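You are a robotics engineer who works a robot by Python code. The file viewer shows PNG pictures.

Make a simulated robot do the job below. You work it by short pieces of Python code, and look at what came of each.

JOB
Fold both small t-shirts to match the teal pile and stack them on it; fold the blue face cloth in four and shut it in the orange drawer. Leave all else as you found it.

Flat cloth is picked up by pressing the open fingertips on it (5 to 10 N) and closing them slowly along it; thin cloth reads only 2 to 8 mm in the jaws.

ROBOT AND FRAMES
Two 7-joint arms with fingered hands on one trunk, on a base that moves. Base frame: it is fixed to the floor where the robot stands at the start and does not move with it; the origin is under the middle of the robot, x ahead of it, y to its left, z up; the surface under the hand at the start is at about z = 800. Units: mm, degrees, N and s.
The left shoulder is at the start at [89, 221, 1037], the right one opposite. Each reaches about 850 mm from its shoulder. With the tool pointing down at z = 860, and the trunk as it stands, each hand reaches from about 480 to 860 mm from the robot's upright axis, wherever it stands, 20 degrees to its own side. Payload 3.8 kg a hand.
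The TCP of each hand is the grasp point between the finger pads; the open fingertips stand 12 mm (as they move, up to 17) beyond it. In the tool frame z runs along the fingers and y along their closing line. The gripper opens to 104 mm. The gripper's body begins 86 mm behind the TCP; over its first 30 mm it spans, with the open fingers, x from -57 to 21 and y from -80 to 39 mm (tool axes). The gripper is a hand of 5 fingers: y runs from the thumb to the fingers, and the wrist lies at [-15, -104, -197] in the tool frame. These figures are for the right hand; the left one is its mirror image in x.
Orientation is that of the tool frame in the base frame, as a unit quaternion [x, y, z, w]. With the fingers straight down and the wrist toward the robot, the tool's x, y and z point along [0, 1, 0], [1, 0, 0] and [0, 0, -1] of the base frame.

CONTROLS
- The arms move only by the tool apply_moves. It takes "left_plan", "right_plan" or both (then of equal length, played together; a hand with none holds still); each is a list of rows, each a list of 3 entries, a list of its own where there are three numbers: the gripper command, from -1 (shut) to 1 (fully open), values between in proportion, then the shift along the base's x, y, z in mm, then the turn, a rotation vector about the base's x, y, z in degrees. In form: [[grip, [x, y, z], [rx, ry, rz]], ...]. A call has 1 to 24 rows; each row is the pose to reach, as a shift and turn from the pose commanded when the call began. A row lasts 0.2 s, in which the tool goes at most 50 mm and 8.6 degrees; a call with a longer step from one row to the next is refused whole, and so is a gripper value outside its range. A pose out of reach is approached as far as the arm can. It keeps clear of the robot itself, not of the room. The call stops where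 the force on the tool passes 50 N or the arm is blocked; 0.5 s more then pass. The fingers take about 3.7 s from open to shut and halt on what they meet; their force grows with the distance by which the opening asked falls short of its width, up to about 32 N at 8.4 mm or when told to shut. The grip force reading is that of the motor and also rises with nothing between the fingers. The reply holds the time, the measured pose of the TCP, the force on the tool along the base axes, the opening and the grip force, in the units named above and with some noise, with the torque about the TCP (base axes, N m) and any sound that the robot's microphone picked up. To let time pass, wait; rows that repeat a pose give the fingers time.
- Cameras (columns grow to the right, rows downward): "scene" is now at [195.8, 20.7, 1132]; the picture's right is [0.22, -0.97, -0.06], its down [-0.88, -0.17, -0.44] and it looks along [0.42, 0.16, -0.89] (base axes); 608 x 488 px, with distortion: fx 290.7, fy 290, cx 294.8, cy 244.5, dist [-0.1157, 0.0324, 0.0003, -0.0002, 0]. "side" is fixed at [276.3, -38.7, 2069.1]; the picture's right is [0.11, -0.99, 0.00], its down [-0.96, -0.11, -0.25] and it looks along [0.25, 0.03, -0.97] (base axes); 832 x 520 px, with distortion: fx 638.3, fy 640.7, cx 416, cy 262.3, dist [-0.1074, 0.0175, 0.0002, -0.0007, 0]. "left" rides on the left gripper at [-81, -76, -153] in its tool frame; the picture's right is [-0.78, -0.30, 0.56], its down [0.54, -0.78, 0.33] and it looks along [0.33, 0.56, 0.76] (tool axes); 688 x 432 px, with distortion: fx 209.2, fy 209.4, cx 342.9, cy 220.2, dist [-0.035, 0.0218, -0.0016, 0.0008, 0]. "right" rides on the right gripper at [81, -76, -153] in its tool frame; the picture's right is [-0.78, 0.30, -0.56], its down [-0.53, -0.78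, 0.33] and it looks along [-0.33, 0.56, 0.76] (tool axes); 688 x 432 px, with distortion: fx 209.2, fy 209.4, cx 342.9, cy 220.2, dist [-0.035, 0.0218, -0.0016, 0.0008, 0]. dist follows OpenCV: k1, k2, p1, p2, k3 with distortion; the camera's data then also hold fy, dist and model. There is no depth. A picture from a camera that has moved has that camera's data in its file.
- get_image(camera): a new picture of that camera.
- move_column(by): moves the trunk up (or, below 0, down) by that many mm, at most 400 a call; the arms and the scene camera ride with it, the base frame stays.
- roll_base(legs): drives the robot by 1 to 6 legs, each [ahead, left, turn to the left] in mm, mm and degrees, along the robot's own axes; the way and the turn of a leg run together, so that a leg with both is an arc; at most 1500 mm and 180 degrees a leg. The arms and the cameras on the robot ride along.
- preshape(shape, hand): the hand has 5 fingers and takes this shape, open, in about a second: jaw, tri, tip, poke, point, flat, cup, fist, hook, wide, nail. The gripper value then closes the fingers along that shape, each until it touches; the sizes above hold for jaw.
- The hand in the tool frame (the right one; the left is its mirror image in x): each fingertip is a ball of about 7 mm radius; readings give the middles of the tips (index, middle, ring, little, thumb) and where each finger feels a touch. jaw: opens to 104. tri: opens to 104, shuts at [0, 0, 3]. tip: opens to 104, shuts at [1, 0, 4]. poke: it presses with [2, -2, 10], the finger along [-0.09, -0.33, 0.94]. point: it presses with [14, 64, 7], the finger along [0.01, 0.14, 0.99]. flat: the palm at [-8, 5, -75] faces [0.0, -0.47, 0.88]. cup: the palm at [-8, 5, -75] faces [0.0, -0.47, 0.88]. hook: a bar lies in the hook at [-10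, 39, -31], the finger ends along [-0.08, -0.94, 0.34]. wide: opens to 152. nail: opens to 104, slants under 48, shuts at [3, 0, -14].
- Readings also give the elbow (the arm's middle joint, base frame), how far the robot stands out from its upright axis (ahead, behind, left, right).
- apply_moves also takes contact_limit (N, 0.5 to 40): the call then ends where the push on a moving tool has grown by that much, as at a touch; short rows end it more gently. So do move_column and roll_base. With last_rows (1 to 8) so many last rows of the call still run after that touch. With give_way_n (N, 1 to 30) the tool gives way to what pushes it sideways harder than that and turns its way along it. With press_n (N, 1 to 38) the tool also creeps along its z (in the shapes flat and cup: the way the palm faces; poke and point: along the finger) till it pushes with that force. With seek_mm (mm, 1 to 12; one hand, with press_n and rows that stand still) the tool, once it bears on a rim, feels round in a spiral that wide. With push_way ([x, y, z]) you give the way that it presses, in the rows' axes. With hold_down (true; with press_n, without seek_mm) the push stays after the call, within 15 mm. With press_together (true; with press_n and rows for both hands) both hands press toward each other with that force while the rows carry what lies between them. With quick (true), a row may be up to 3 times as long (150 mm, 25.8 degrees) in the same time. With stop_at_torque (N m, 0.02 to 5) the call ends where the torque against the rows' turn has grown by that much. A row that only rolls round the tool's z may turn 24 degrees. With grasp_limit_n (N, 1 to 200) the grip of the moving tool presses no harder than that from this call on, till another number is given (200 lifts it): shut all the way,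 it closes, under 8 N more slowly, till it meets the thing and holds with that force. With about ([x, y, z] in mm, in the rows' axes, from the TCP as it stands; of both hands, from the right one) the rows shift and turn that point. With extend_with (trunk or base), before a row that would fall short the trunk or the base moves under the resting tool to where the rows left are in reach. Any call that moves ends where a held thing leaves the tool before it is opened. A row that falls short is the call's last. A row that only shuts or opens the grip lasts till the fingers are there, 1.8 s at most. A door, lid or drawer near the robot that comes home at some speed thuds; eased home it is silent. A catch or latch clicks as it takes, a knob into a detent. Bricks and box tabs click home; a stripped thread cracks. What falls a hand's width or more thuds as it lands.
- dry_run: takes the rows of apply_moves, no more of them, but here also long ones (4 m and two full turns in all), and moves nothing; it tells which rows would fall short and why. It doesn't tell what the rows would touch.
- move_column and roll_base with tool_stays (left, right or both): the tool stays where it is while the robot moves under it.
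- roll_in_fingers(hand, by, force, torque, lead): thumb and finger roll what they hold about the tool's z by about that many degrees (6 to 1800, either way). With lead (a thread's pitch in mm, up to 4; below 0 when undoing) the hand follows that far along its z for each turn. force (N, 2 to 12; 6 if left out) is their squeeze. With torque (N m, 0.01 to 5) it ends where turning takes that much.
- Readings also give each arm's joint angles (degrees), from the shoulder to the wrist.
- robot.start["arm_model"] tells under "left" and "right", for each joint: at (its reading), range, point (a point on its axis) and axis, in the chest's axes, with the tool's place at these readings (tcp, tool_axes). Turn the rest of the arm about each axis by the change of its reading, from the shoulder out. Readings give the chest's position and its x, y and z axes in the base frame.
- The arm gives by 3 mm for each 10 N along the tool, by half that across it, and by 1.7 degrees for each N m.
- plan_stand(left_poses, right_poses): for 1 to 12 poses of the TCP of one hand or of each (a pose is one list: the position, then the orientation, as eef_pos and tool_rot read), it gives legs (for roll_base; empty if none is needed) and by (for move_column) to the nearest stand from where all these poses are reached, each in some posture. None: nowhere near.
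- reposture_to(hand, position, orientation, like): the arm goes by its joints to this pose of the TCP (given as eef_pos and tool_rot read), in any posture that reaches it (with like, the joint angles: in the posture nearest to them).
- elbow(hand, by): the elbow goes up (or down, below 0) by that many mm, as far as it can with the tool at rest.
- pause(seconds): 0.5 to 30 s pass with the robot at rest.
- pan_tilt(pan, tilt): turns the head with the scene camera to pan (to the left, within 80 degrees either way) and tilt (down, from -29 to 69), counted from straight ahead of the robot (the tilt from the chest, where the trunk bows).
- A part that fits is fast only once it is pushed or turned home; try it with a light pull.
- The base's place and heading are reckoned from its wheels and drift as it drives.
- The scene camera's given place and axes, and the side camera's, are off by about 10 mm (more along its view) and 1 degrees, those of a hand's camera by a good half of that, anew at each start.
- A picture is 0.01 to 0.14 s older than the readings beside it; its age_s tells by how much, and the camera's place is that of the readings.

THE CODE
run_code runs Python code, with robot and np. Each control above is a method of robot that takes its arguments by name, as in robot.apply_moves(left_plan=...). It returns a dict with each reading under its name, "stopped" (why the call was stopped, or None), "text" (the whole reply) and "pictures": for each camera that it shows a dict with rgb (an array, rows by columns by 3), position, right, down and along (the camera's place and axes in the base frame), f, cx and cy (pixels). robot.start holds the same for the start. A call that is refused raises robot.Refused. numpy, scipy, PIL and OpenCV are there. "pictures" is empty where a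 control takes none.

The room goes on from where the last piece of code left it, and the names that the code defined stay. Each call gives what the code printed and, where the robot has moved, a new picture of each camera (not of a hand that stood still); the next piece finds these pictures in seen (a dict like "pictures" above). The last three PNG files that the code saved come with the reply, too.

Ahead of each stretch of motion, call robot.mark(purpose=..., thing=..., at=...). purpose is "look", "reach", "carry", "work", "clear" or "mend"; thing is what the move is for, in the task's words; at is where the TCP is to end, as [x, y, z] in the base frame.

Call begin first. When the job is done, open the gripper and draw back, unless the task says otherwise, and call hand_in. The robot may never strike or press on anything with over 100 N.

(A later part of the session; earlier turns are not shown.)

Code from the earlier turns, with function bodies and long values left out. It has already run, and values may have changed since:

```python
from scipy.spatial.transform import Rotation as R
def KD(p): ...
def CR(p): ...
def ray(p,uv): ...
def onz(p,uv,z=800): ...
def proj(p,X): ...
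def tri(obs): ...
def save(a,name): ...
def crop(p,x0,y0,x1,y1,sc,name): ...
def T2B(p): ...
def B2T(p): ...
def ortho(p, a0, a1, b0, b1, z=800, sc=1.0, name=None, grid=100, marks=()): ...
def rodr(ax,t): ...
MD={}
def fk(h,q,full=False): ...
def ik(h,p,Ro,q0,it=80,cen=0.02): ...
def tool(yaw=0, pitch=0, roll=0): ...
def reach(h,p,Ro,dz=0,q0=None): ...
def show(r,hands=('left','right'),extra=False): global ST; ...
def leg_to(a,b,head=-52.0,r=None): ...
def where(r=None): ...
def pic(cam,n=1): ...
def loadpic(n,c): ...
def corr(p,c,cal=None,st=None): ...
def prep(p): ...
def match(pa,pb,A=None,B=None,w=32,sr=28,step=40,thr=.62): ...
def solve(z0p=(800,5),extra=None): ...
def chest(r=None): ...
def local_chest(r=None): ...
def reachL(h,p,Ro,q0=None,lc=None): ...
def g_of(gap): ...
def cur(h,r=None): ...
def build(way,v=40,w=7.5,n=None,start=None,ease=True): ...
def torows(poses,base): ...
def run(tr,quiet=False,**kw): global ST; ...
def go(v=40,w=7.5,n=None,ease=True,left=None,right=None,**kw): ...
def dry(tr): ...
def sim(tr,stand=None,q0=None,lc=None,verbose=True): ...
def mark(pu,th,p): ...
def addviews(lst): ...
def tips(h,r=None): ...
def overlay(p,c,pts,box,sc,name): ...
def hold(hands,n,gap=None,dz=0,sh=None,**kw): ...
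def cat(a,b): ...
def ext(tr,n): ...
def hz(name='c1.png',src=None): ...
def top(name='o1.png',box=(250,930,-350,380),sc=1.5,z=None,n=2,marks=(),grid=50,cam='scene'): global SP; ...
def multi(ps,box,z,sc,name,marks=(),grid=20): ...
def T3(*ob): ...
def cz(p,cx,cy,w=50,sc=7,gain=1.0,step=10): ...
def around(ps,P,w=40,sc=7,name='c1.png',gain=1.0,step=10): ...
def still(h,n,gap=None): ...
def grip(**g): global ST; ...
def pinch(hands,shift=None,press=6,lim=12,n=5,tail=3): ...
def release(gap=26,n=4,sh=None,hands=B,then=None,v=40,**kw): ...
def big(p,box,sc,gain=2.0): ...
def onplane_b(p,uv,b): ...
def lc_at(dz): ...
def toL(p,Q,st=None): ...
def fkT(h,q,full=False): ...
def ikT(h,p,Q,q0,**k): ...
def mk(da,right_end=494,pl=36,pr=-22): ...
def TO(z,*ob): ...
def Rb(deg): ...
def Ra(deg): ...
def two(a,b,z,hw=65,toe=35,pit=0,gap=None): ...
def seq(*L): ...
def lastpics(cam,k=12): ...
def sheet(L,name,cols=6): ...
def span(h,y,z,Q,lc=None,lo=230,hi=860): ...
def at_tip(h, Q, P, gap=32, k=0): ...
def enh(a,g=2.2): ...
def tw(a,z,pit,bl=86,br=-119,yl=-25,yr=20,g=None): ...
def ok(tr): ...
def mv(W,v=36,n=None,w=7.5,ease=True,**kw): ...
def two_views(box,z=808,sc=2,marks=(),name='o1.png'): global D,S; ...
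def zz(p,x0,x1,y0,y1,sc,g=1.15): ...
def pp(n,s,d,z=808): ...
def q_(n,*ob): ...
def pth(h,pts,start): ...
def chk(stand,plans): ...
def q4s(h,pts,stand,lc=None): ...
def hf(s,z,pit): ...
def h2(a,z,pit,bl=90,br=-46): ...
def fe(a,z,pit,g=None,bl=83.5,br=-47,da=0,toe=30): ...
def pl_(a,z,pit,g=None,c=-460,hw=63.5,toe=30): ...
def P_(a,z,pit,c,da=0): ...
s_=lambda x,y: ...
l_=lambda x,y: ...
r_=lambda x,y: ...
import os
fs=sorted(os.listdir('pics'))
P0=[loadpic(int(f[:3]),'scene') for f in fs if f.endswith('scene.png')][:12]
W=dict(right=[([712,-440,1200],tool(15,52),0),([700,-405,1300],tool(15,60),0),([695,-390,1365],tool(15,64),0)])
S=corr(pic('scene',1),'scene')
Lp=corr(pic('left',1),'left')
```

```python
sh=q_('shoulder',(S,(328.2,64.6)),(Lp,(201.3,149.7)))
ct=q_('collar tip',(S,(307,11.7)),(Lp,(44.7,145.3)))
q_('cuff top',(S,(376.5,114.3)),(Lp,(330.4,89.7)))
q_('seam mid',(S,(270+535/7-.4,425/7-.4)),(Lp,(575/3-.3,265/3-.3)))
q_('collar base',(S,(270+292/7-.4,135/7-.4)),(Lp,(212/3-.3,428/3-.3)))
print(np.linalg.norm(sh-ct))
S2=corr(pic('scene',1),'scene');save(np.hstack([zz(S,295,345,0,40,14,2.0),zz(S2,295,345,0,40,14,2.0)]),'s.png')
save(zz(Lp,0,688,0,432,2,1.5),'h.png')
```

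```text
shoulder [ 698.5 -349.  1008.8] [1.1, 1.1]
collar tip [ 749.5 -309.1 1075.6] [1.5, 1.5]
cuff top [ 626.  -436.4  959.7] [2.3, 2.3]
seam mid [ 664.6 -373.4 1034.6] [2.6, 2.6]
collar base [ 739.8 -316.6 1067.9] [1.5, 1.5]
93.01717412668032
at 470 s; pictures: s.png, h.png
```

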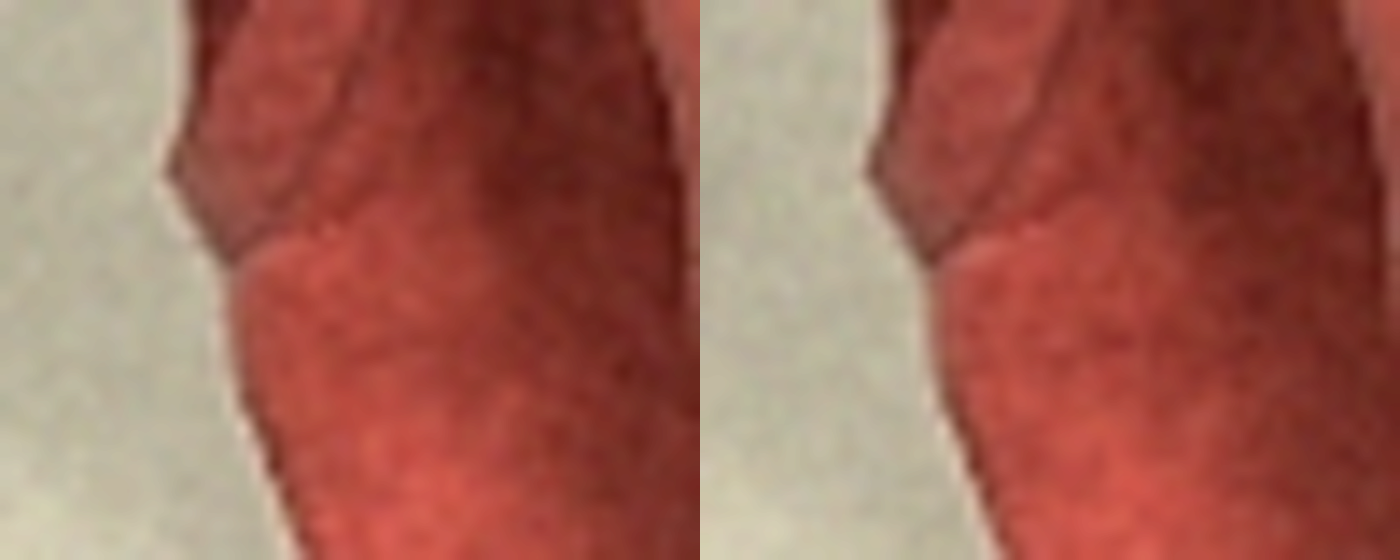

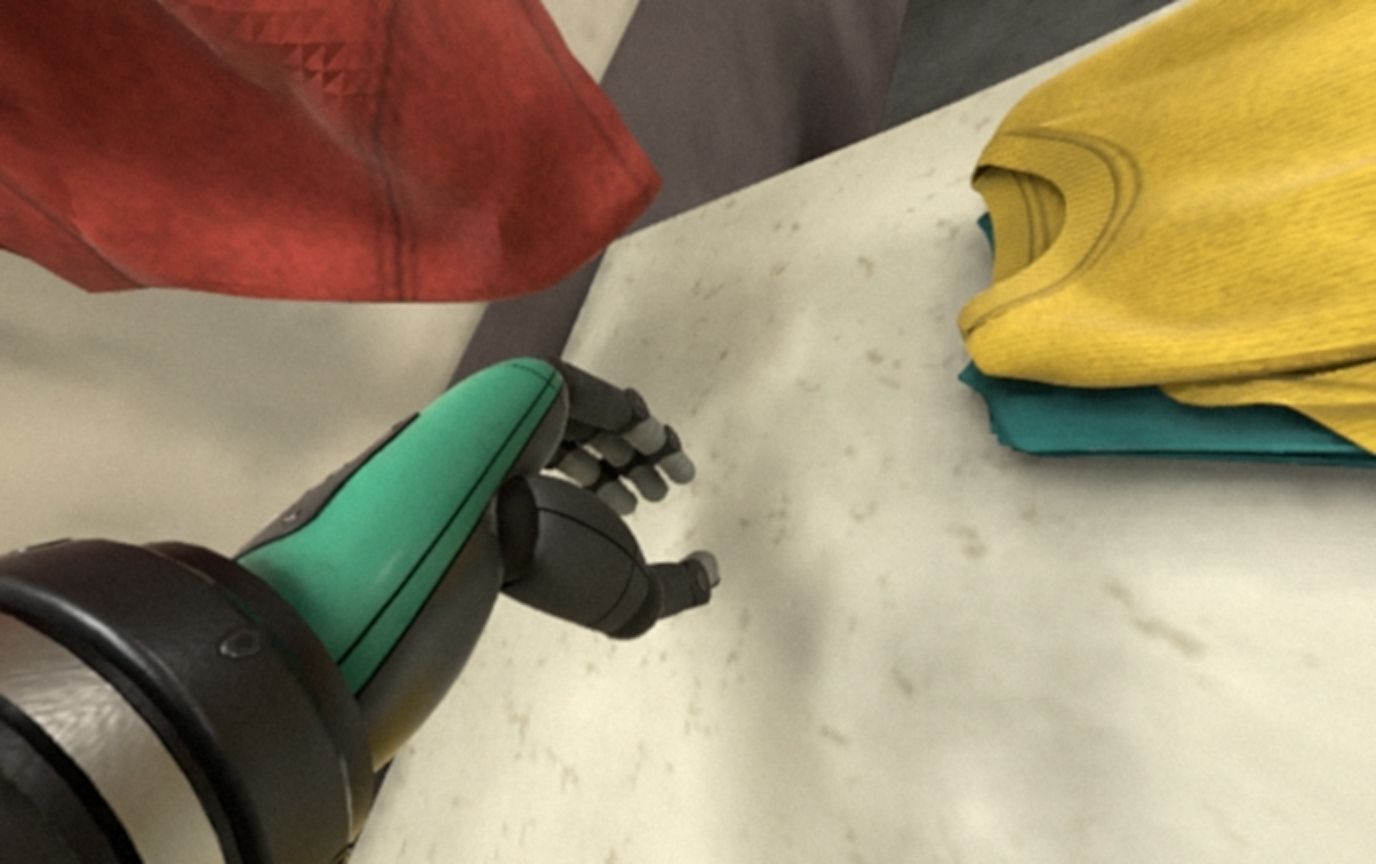

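```python
Rz=lambda d:R.from_euler('z',d,degrees=True).as_matrix()
QL=Rz(15)@Ra(-100)@tool(0)
W=dict(left=[([590,-215,915],Rz(-25)@Ra(-30)@tool(0),45),([575,-200,985],QL,64)],right=[([670,-420,1365],tool(45,64),0),([615,-420,1360],tool(82,64),0)])
tr=build(W,v=30);print(len(tr['left']),ok(tr));sim(tr)
W2=dict(left=W['left']+[([600,-365,1020],QL,64)]);sim(build(W2))
W3=dict(left=W2['left']+[([620,-230,1200],Ra(-60)@tool(0,20),0),([640,-190,1340],Ra(-20)@tool(0,45),0)]);sim(build(W3))
```

```text
19 True
left bad [] of 19 elbow min 876 margin 35 q [  5.  16.  -3. 109.  95. -29.  24.]
right bad [] of 19 elbow min 1097 margin 34 q [ 85.  18.  -5.  62. 109. -81. -42.]
left bad [] of 23 elbow min 876 margin 32 q [ 20.   9. -28. 104.  42. -15.  70.]
left bad [] of 40 elbow min 876 margin 26 q [106.  41. -58. 105.  37. -77.  73.]
at 470 s; pictures: scene, side
```

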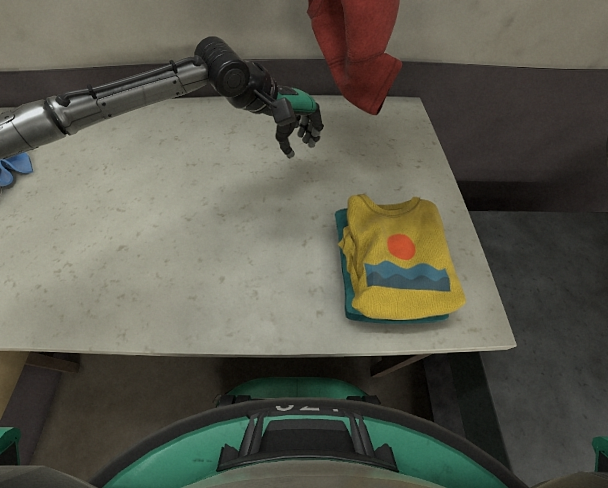

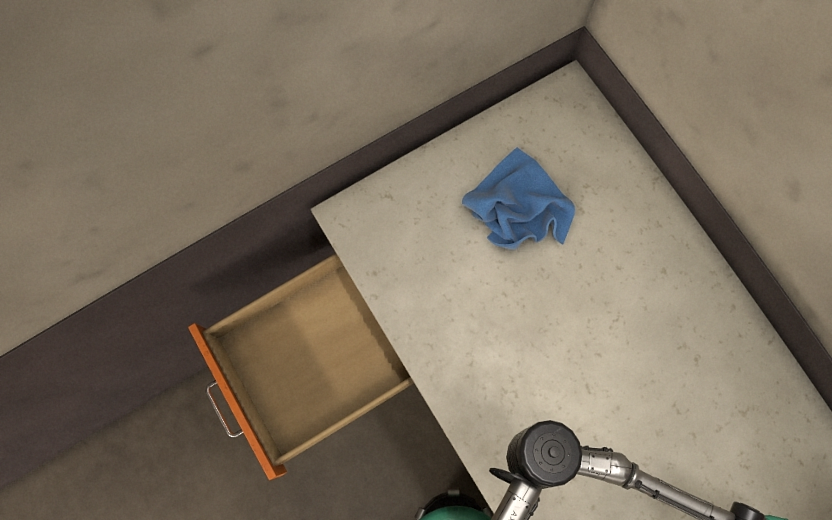

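```python
QL=Rz(15)@Ra(-88)@tool(0)
W=dict(left=[([590,-215,925],Rz(-25)@Ra(-30)@tool(0),45),([575,-215,1010],QL,64)],right=[([670,-420,1372],tool(45,64),0),([615,-425,1375],tool(82,64),0)])
mark('carry','red t-shirt',[615,-117,1375])
r=mv(W,v=28,w=6.5)
if r and not r['stopped']:
    r=robot.roll_base(legs=[leg_to(30,5)]);show(r);print(where())
```

```text
t 474.1 stopped None
left T [ 575.4 -214.  1009.9] y [0.97, 0.26, -0.0] z [0.26, -0.96, -0.04] F [ 0.9 -0.2  0. ] gap 62.7 gf 0.1 q [62.1, 67.7, -77.8, 117.5, 120.9, 16.0, 38.1] elb [ 199.   178.3 1083. ]
right T [ 615.2 -425.2 1375.7] y [0.06, 0.43, 0.9] z [0.13, 0.89, -0.43] F [-0.9  1.6 -0.6] gap 5.0 gf 13.1 q [88.9, 25.4, -17.6, 59.7, 122.2, -74.9, -44.3] elb [ 353.8 -640.5 1146.1]
  | left joints allow a turn about the tool's z of: [360.0, 0.0]
  | right joints allow a turn about the tool's z of: [170.0, -30.0]
t 477.3 stopped None
left T [ 571.    87.5 1009.9] y [0.97, 0.26, -0.0] z [0.26, -0.97, -0.04] F [ 0.8  0.1 -0.2] gap 62.7 gf 0.1 q [62.0, 67.8, -77.7, 117.6, 120.8, 16.0, 38.1] elb [ 196.6  482.3 1083.1]
right T [ 610.4 -123.7 1375.5] y [0.07, 0.43, 0.9] z [0.14, 0.89, -0.44] F [-1.   1.8 -0.5] gap 5.0 gf 14.0 q [88.9, 25.4, -17.7, 59.8, 122.1, -74.8, -44.3] elb [ 348.2 -337.  1145.9]
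[34.6  0.4  0.1]
at 478 s; pictures: scene, right, left, side
```

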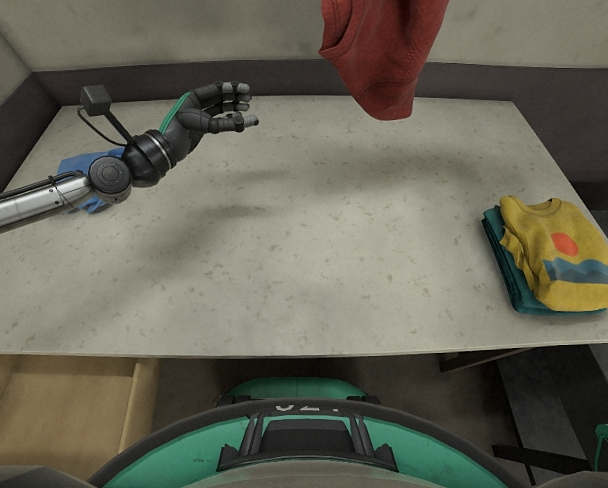

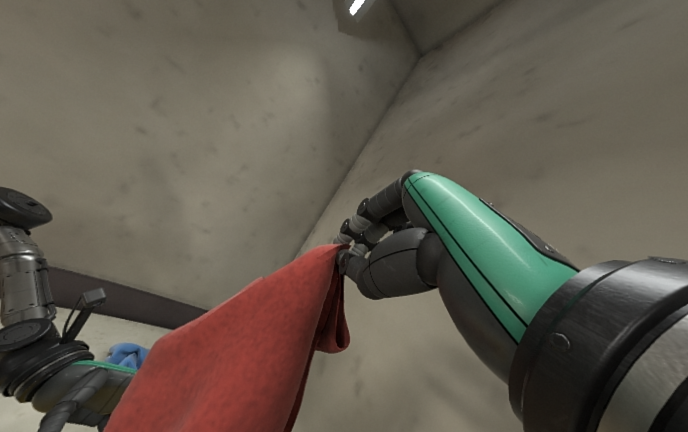

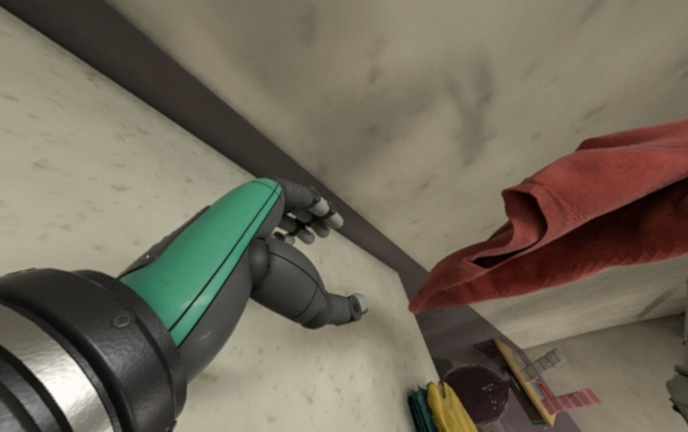

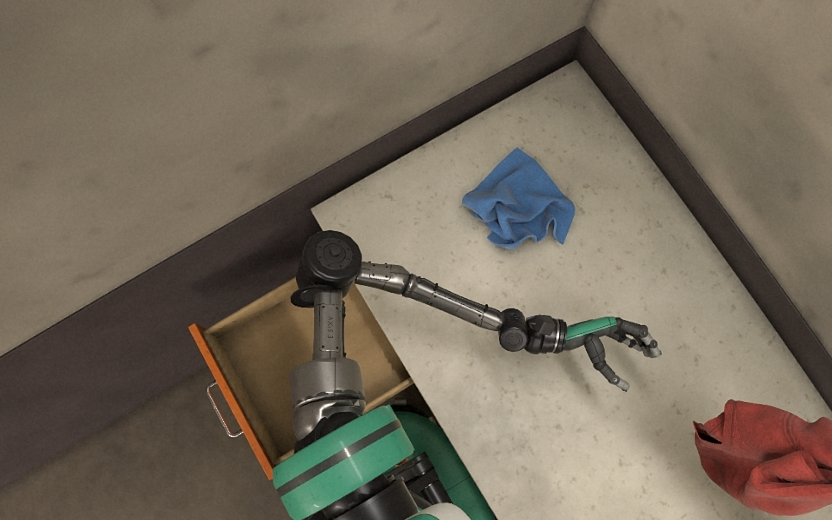

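```python
for i in range(6):
    g=robot.get_image(camera='scene');print(g.get('t'),end=' ')
    m=g['pictures']['scene']['rgb'][0:130,250:480].astype(int);m=(m[...,0]>m[...,1]*1.6)&(m[...,0]>50);print(np.argwhere(m).mean(0).round(1))
S=corr(pic('scene',1),'scene');Lp=corr(pic('left',1),'left');D=corr(pic('side',1),'side')
save(zz(S,290,470,0,140,6,1.6),'s.png');save(zz(Lp,380,688,100,360,4,1.5),'h.png');save(zz(D,660,832,370,520,5,1.4),'o1.png')
```

```text
None [ 49.7 139.9]
None [ 49.4 137. ]
None [ 49.8 139.2]
None [ 49.7 139.9]
None [ 49.7 139.6]
None [ 49.7 139.6]
at 483 s; pictures: s.png, h.png, o1.png
```

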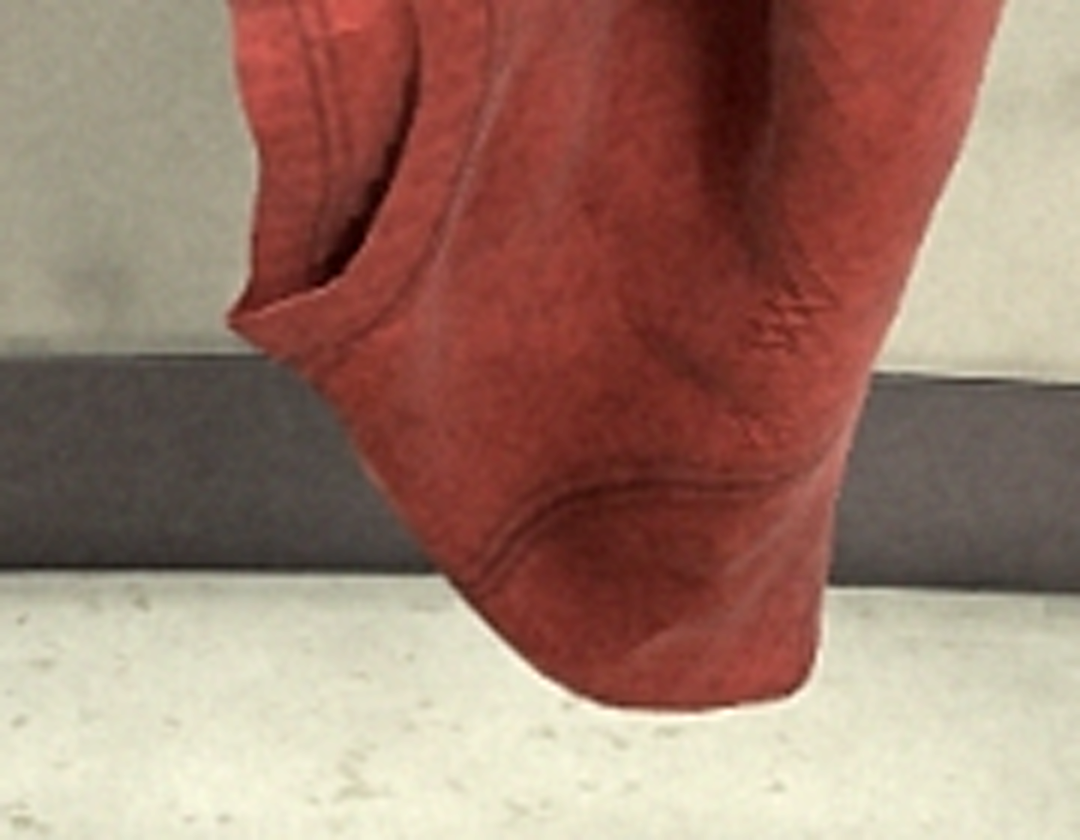

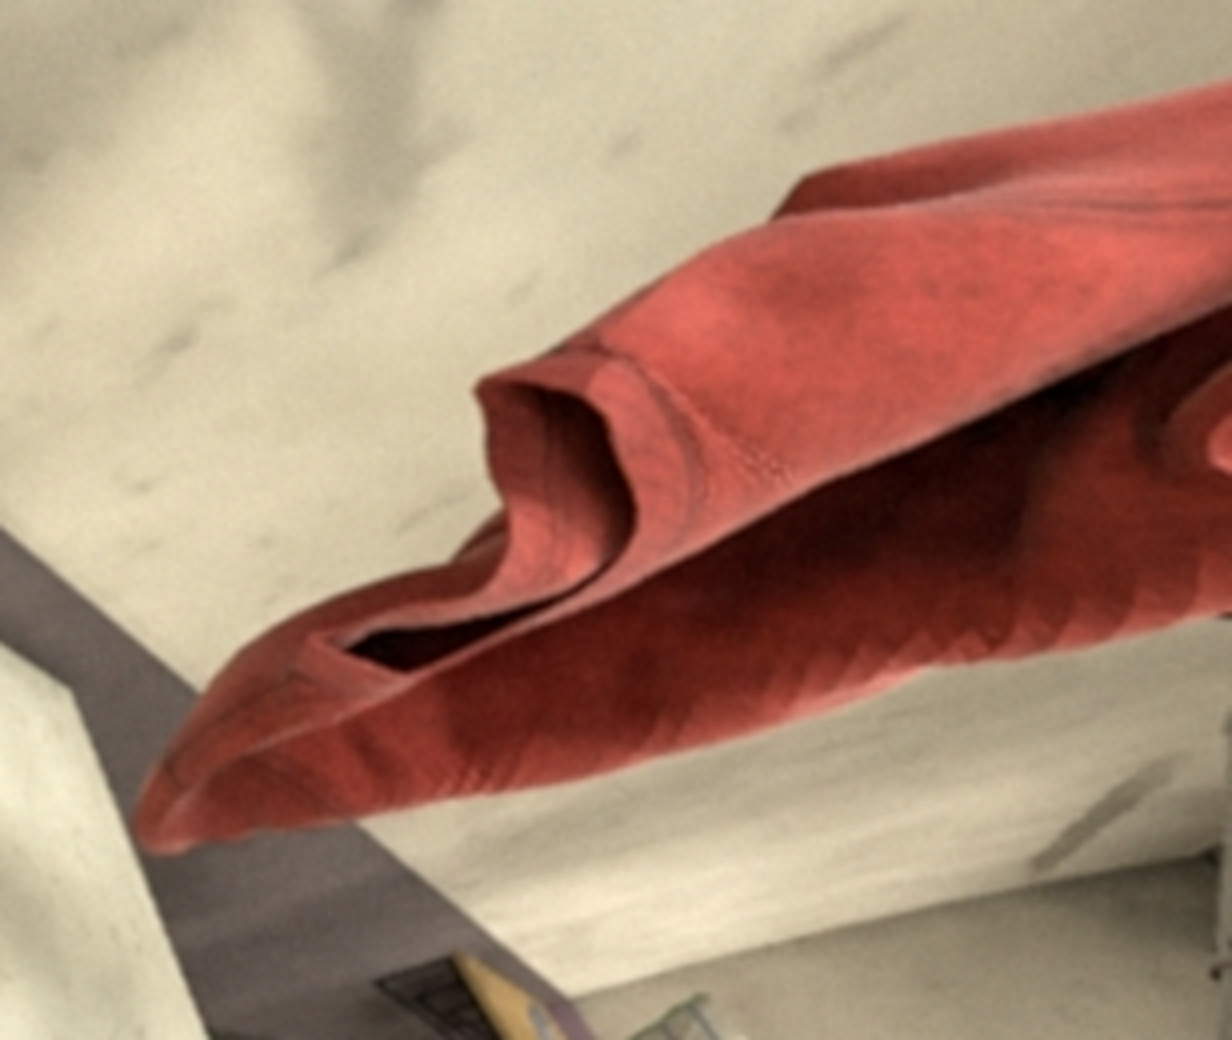

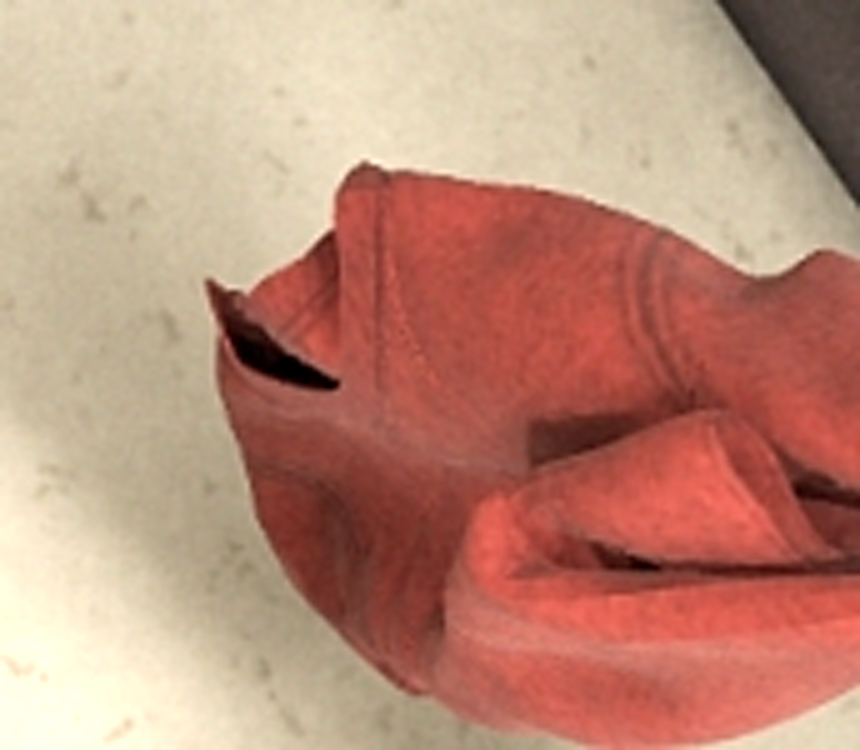

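```python
s_=lambda x,y:(S,(290+x/6-.42,y/6-.42));l_=lambda x,y:(Lp,(380+x/4-.38,100+y/4-.38));d_=lambda x,y:(D,(660+x/5-.4,370+y/5-.4))
ct=q_('collar tip A',s_(228,322),l_(308,638));q_('  with side',s_(228,322),l_(308,638),d_(207,280))
cb=q_('collar base A',s_(308,378),l_(290,675))
sh=q_('shoulder A',s_(475,590),l_(172,778))
sm=q_('seam mid',s_(570,485),l_(240,758))
q_('seam far',s_(810,475),l_(350,822))
q_('collar tip B',l_(477,385),d_(365,165))
q_('shoulder B',l_(800,215),d_(660,232))
e=(cb-sh)/np.linalg.norm(cb-sh);i_=sm-sh;i_-=e*(i_@e);i_/=np.linalg.norm(i_);print(e.round(2).tolist(),i_.round(2).tolist(),np.cross(e,i_).round(2).tolist())
```

```text
collar tip A [ 580.4  -33.9 1082.2] [2.0, 2.0]
  with side [ 579.4  -39.5 1082.3] [5.6, 4.6, 8.0]
collar base A [ 582.   -53.7 1070. ] [3.1, 3.1]
shoulder A [ 592.2 -106.7 1009.9] [2.8, 2.8]
seam mid [ 597.8 -127.2 1034. ] [0.4, 0.4]
seam far [ 578.2 -179.5 1050.6] [0.9, 0.9]
collar tip B [ 613.   -25.6 1156.5] [5.9, 5.9]
shoulder B [ 632.4  -61.9 1248.3] [6.9, 6.9]
[-0.13, 0.66, 0.74] [0.19, -0.72, 0.67] [0.97, 0.23, -0.04]
at 483 s; pictures: none, as the robot has not moved
```

```python
QL=Rz(13)@Ra(-103)@tool(0);P=sh+20*e+19*i_;print(P)
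mark('reach','red t-shirt (shoulder)',P)
W=dict(left=[(P-QL[:,2]*80,QL,56),(P,QL,44)])
sim(build(W))
r=mv(W,v=26)
if r and not r['stopped']:
    Lq=pic('left');save(zz(Lq,230,500,130,370,4,1.5),'h.png')
```

```text
[ 593.3 -107.3 1037.4]
left bad [] of 6 elbow min 990 margin 27 q [ 57.  30. -73. 100. 124.  28.  26.]
t 484.9 stopped None
left T [ 593.1 -107.4 1037.8] y [0.97, 0.22, 0.0] z [0.22, -0.95, 0.23] F [0.7 0.1 0. ] gap 43.4 gf 0.1 q [61.9, 30.6, -79.0, 100.4, 124.0, 30.9, 30.7] elb [ 301.   346.  1007.9]
  | left joints allow a turn about the tool's z of: [360.0, -30.0]
at 486 s; pictures: scene, left, side, h.png
```

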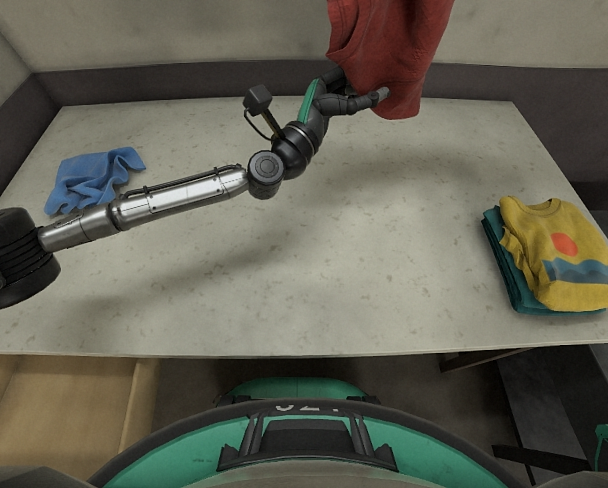

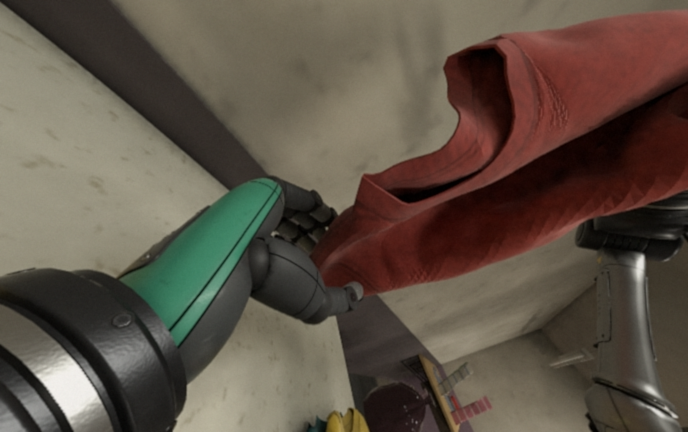

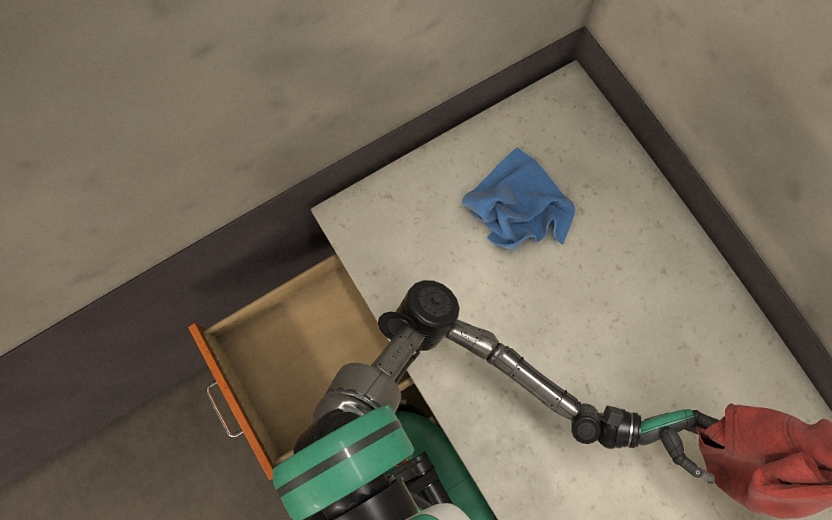

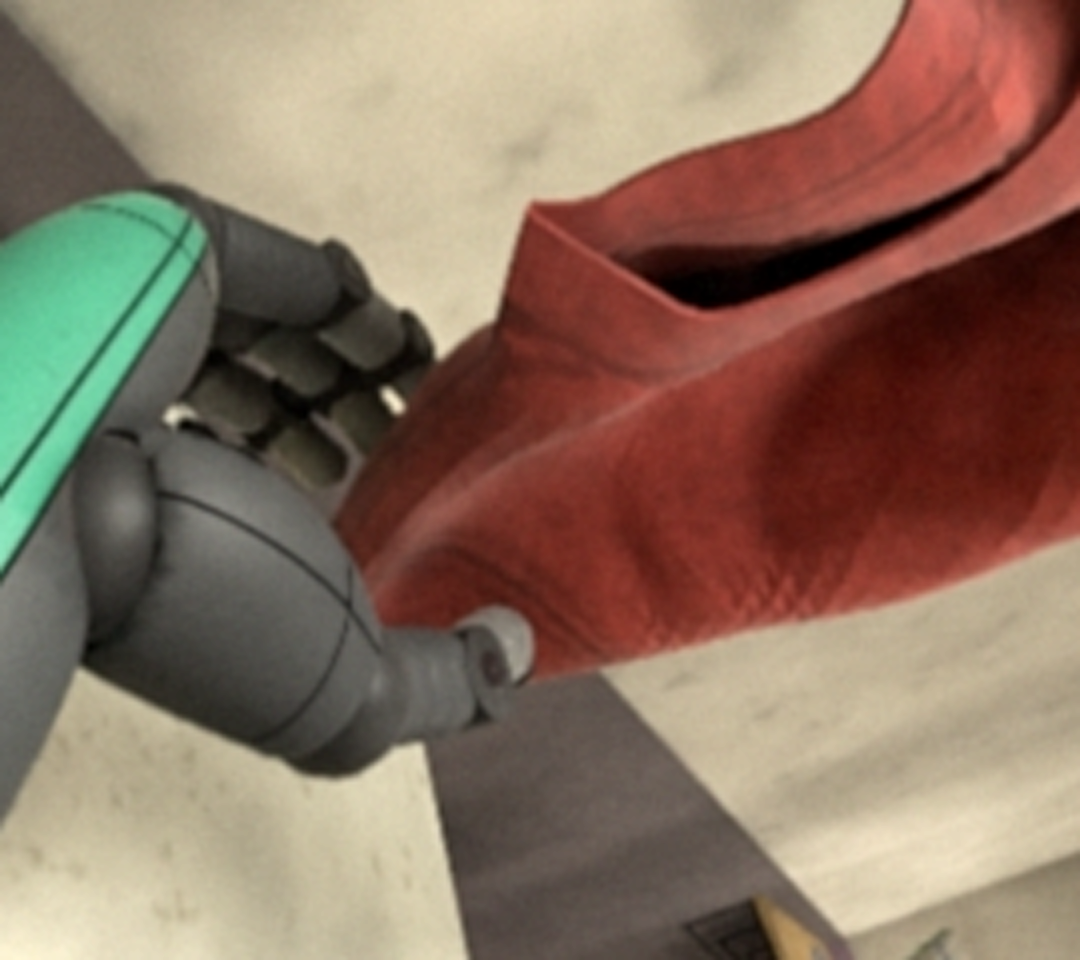

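```python
mark('work','red t-shirt (shoulder)',cur('left')[0])
r=run(ext(hold(['left'],6,gap=0),2),grasp_limit_n=14)
if not r['stopped'] and r['left_finger_gap']>2:
    mark('carry','red t-shirt',[625,70,1330])
    W=dict(left=[([600,-20,1120],Rz(8)@Ra(-75)@tool(0,8),0),([612,50,1240],Ra(-45)@tool(0,22),0),([620,75,1335],Ra(-25)@tool(0,38),0)],
           right=[([600,-190,1320],tool(70,55),0),([585,-215,1220],tool(58,42),0),([575,-200,1130],tool(50,30),0)])
    tr=build(W,v=28,w=6.5);sim(tr)
    if ok(tr): r=run(tr)
```

```text
t 490.2 stopped None
left T [ 593.  -107.  1037.7] y [0.97, 0.22, 0.0] z [0.22, -0.95, 0.22] F [0.8 0.  0. ] gap 7.8 gf 13.8 q [61.9, 30.7, -79.0, 100.5, 124.1, 30.9, 30.7] elb [ 301.   346.  1007.9]
  | left_mean force: [0.57, -0.46, -0.02]
  | right_mean force: [1.13, 1.84, -0.49]
  | left joints allow a turn about the tool's z of: [360.0, -30.0]
left bad [(6, 9), (7, 18), (8, 27), (9, 35), (10, 42), (11, 51), (12, 59), (13, 67)] of 16 elbow min 1021 margin 0 q [118.  41. -71. 103.  50. -75.  83.]
right bad [] of 16 elbow min 1038 margin 34 q [ 50.  51. -11. 107.  90. -68. -19.]
left hand would fall short: row 7, 8, 9, 10, 11, 12, 13, 14, 15, 16 (row 7: joint 3, 5 at its end (1 is at the shoulder); short by 17.0 mm and 5.0 degrees; another posture of the arm reaches the last pose; with extend_with the robot looks for a place from which the rows are in reach)
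left fingertips at the last pose, as now bent (base frame): [[444.0, -453.0, 1340.0], [454.0, -443.0, 1333.0], [464.0, -430.0, 1326.0], [475.0, -413.0, 1329.0], [438.0, -442.0, 1333.0]]
right fingertips at the last pose, as now bent (base frame): [[209.0, -570.0, 1133.0], [202.0, -587.0, 1131.0], [200.0, -602.0, 1133.0], [194.0, -618.0, 1143.0], [195.0, -576.0, 1129.0]]
at 491 s; pictures: scene, left, side
```

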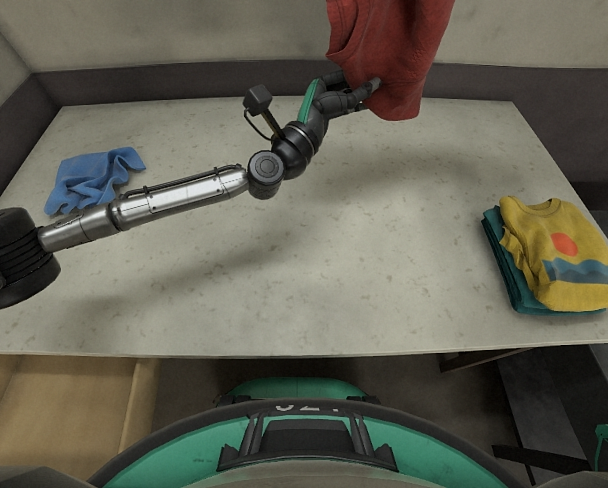

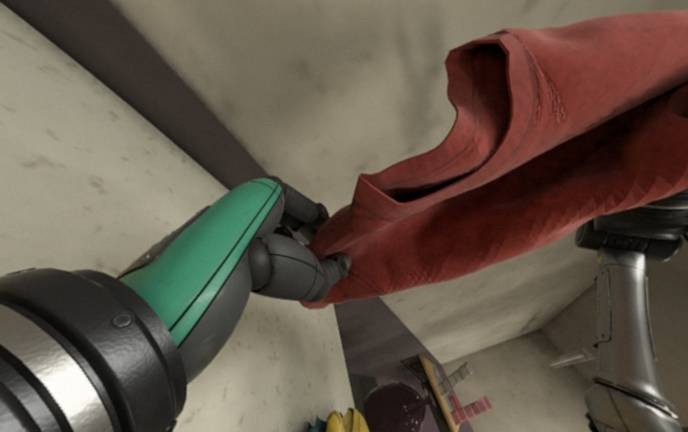

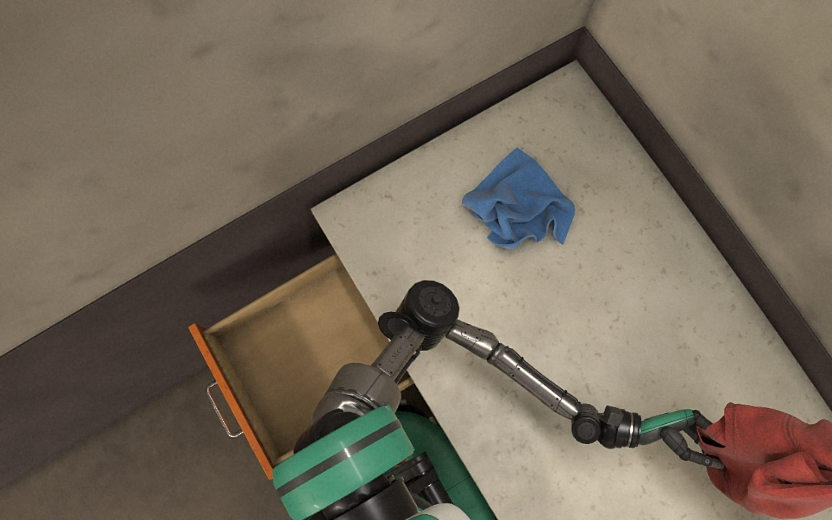

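```python
print(MD['left']['rng'])
for nm,L in dict(
 a=[([595,-30,1080],Rz(-5)@Ra(-65)@tool(0),0),([600,40,1170],Rz(-20)@Ra(-30)@tool(0,12),0),([620,75,1335],tool(-25,42),0)],
 b=[([595,-30,1090],Rz(-10)@Ra(-75)@tool(0),0),([600,40,1190],Rz(-30)@Ra(-35)@tool(0,15),0),([620,75,1335],tool(-30,45),0)],
 c=[([600,-30,1110],Rz(0)@Ra(-80)@tool(0),0),([610,40,1220],Rz(-10)@Ra(-45)@tool(0,20),0),([620,75,1335],tool(-20,45),0)],
 d=[([595,-30,1060],Ra(-60)@tool(0),0),([600,40,1150],Ra(-25)@tool(0,10),0),([620,75,1335],tool(-15,42),0)]).items():
    print(nm);tr=build(dict(left=L),v=28,w=6.5);sim(tr);print(ok(tr))
```

```text
[[ -66.  170.]
 [ -23.  147.]
 [-147.  147.]
 [   2.  144.]
 [-164.  164.]
 [-115.  115.]
 [-172.  172.]]
a
left bad [] of 22 elbow min 1017 margin 22 q [109.  44. -60. 101.  61. -59.  38.]
True
b
left bad [] of 22 elbow min 1017 margin 35 q [ 98.  42. -48. 102.  60. -59.  30.]
True
c
left bad [] of 21 elbow min 1021 margin 2 q [110.  44. -63. 105.  52. -61.  47.]
True
d
left bad [(10, 11), (11, 23)] of 23 elbow min 1017 margin 0 q [114.  42. -66. 103.  52. -67.  51.]
left hand would fall short: row 11, 12, 13, 14, 15, 16, 17, 18, 19, 20, 21, 22, 23 (row 11: joint 3, 5 at its end (1 is at the shoulder); short by 15.0 mm and 5.0 degrees; another posture of the arm reaches the last pose; with extend_with the robot looks for a place from which the rows are in reach)
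left fingertips at the last pose, as now bent (base frame): [[440.0, -454.0, 1338.0], [453.0, -446.0, 1338.0], [467.0, -435.0, 1337.0], [479.0, -422.0, 1347.0], [439.0, -441.0, 1333.0]]
False
at 491 s; pictures: scene, side
```

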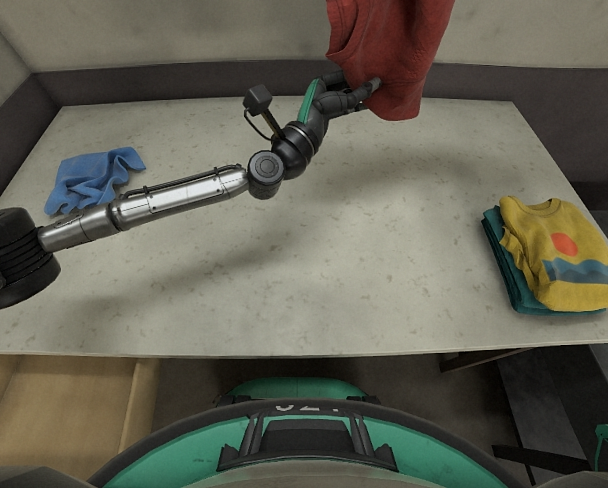

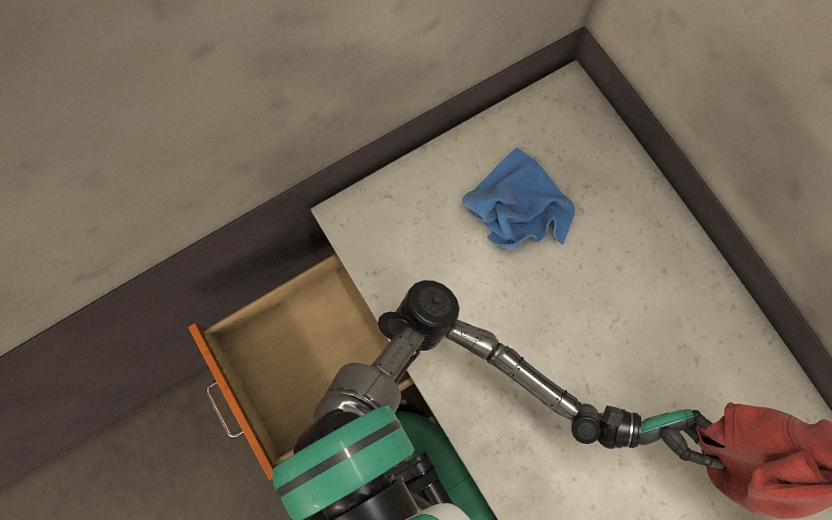

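```python
mark('carry','red t-shirt',[620,60,1300])
W=dict(left=[([595,-35,1085],Rz(-8)@Ra(-70)@tool(0),0),([600,30,1180],Rz(-25)@Ra(-33)@tool(0,14),0),([620,60,1300],tool(-20,40),0)],
       right=[([603,-170,1330],tool(72,56),0),([595,-200,1240],tool(60,42),0),([590,-175,1130],tool(50,28),0)])
tr=build(W,v=28,w=6.5);sim(tr);print(max(np.linalg.norm(a[0]-b[0]) for a,b in zip(tr['left'],tr['right'])))
if ok(tr): r=run(tr)
```

```text
left bad [] of 22 elbow min 1017 margin 32 q [106.  42. -61. 105.  52. -65.  47.]
right bad [] of 22 elbow min 1050 margin 34 q [ 57.  49. -19. 104.  88. -68. -16.]
335.8404372311552
t 496.2 stopped None
left T [ 619.7   59.8 1300. ] y [0.72, -0.26, 0.64] z [0.6, -0.22, -0.77] F [-0.8  0.1 -1.4] gap 3.1 gf 14.2 q [148.7, 43.4, -111.9, 105.2, 66.3, -41.4, 64.6] elb [ 233.4  402.8 1332. ]
right T [ 589.6 -174.9 1130.1] y [0.57, 0.67, 0.47] z [0.31, 0.36, -0.88] F [-0.5  1.   0. ] gap 5.0 gf 13.8 q [61.4, 55.9, -27.5, 104.6, 93.4, -60.9, -15.6] elb [ 235.3 -454.  1077. ]
  | left joints allow a turn about the tool's z of: [20.0, -160.0]
  | right joints allow a turn about the tool's z of: [180.0, -150.0]
at 497 s; pictures: scene, right, left, side
```

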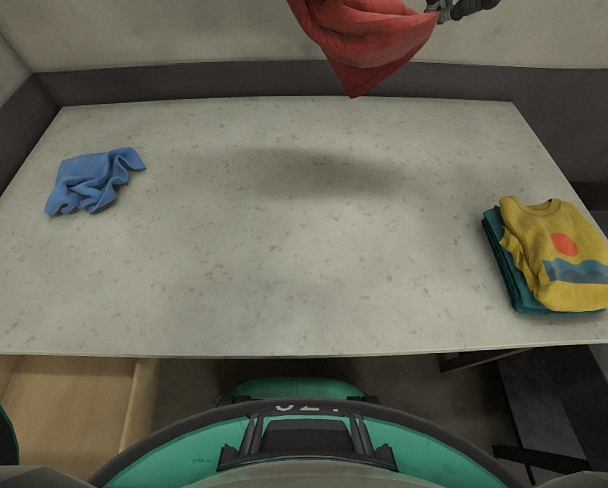

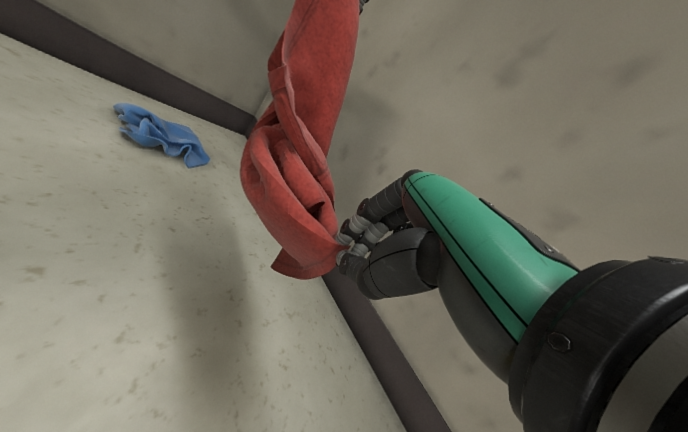

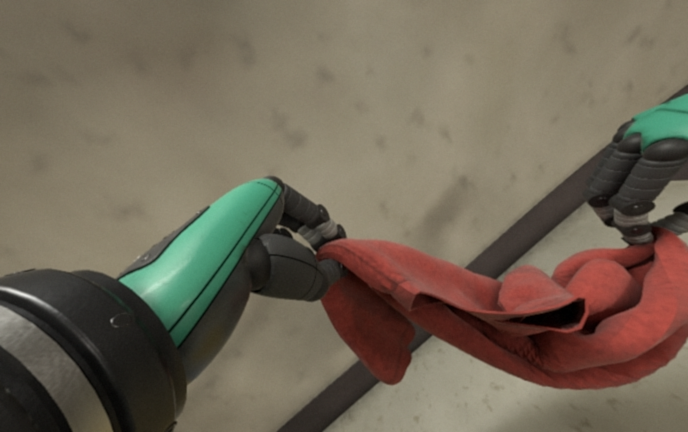

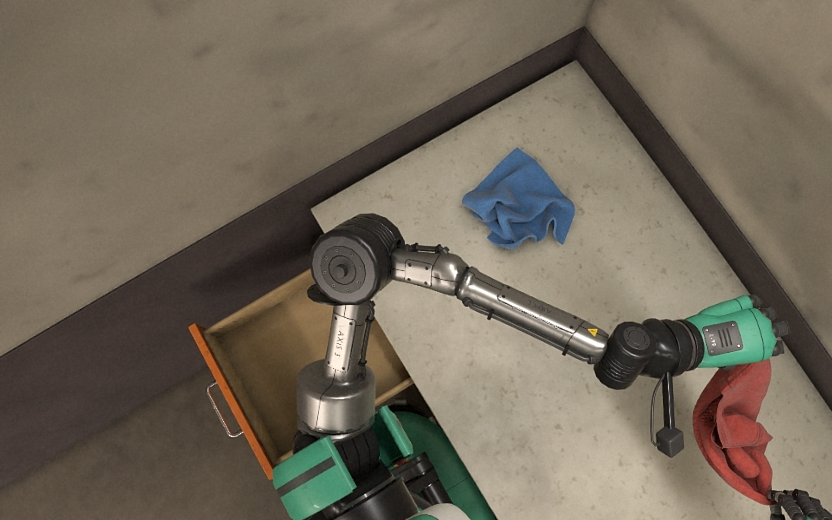

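```python
mark('clear','red t-shirt (hem)',[575,-200,1085])
tr=build(dict(right=[([598,-100,1050],tool(45,20),0)]),v=28)
tr2=build(dict(right=[([598,-92,1040],tool(45,18),22),([590,-130,1060],Rz(35)@Ra(12)@tool(0,14),44),([575,-200,1085],Rz(10)@Ra(50)@tool(0,10),60)]),v=20,w=6.5,start=dict(right=tr['right'][-1][:2]))
tr2['right']=[(tr['right'][-1][0]+[0,1.5*k,-2*k],tr['right'][-1][1],5*k) for k in(1,2,3)]+[(p,Q,max(g,20)) for p,Q,g in tr2['right'][1:]]
tr=cat(tr,tr2);sim(tr)
if ok(tr):
    r=run(tr)
    r=robot.pan_tilt(pan=0,tilt=36);ST=r
```

```text
right bad [] of 19 elbow min 1057 margin 36 q [ 42.  62. -18. 108.  94. -54.  37.]
t 502.2 stopped None
right T [ 575.4 -199.8 1084.8] y [0.99, 0.04, 0.11] z [0.04, 0.77, -0.63] F [0.6 0.1 0.2] gap 59.4 gf 0.1 q [44.3, 65.0, -21.2, 107.7, 97.0, -52.0, 36.5] elb [ 180.6 -479.9 1066.9]
  | right joints allow a turn about the tool's z of: [160.0, -120.0]
at 504 s; pictures: scene, right, side
```

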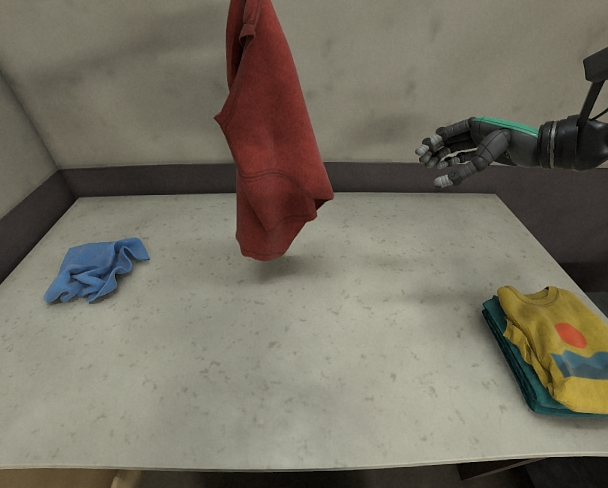

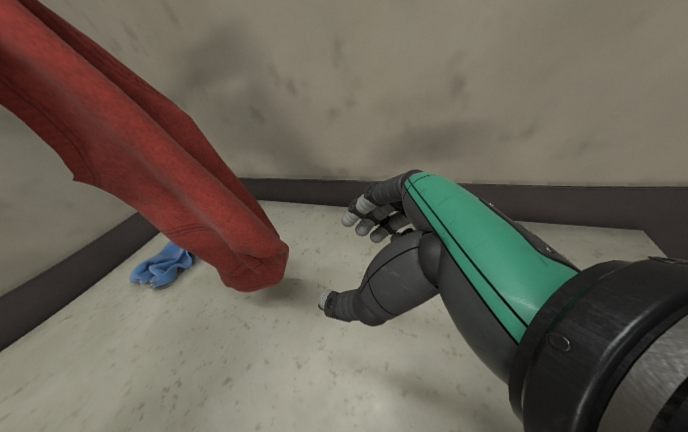

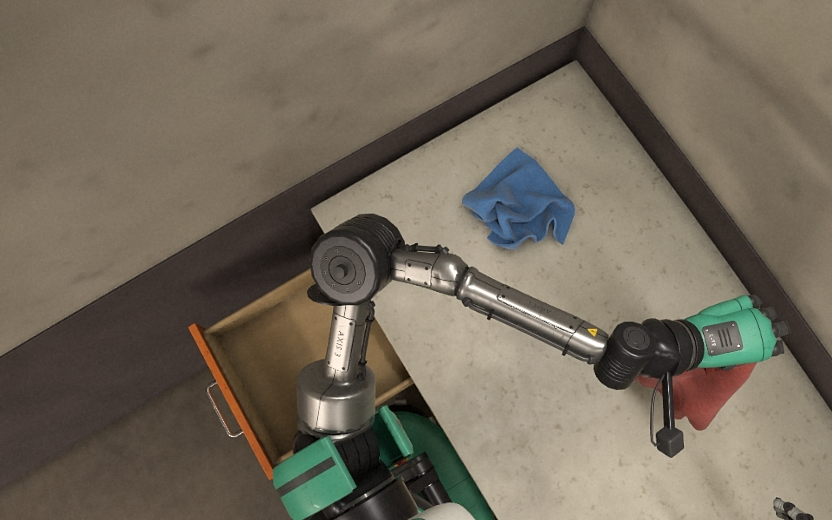

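```python
def settle(box=(0,280,150,400),n=7):
    last=None
    for i in range(n):
        m=robot.get_image(camera='scene')['pictures']['scene']['rgb'][box[0]:box[1],box[2]:box[3]].astype(int);m=(m[...,0]>m[...,1]*1.6)&(m[...,0]>50)
        if last is not None and (m^last).sum()<120:break
        last=m
    print('settled after',i)
settle()
S=corr(pic('scene',2),'scene');Lp=corr(pic('left',2),'left');Rp=corr(pic('right',2),'right')
save(zz(S,180,360,0,280,4,1.6),'s.png');save(zz(Rp,0,320,0,320,3.5,1.6),'h.png');save(zz(Lp,250,600,180,432,3.5,1.5),'o1.png')
```

```text
settled after 1
at 506 s; pictures: s.png, h.png, o1.png
```

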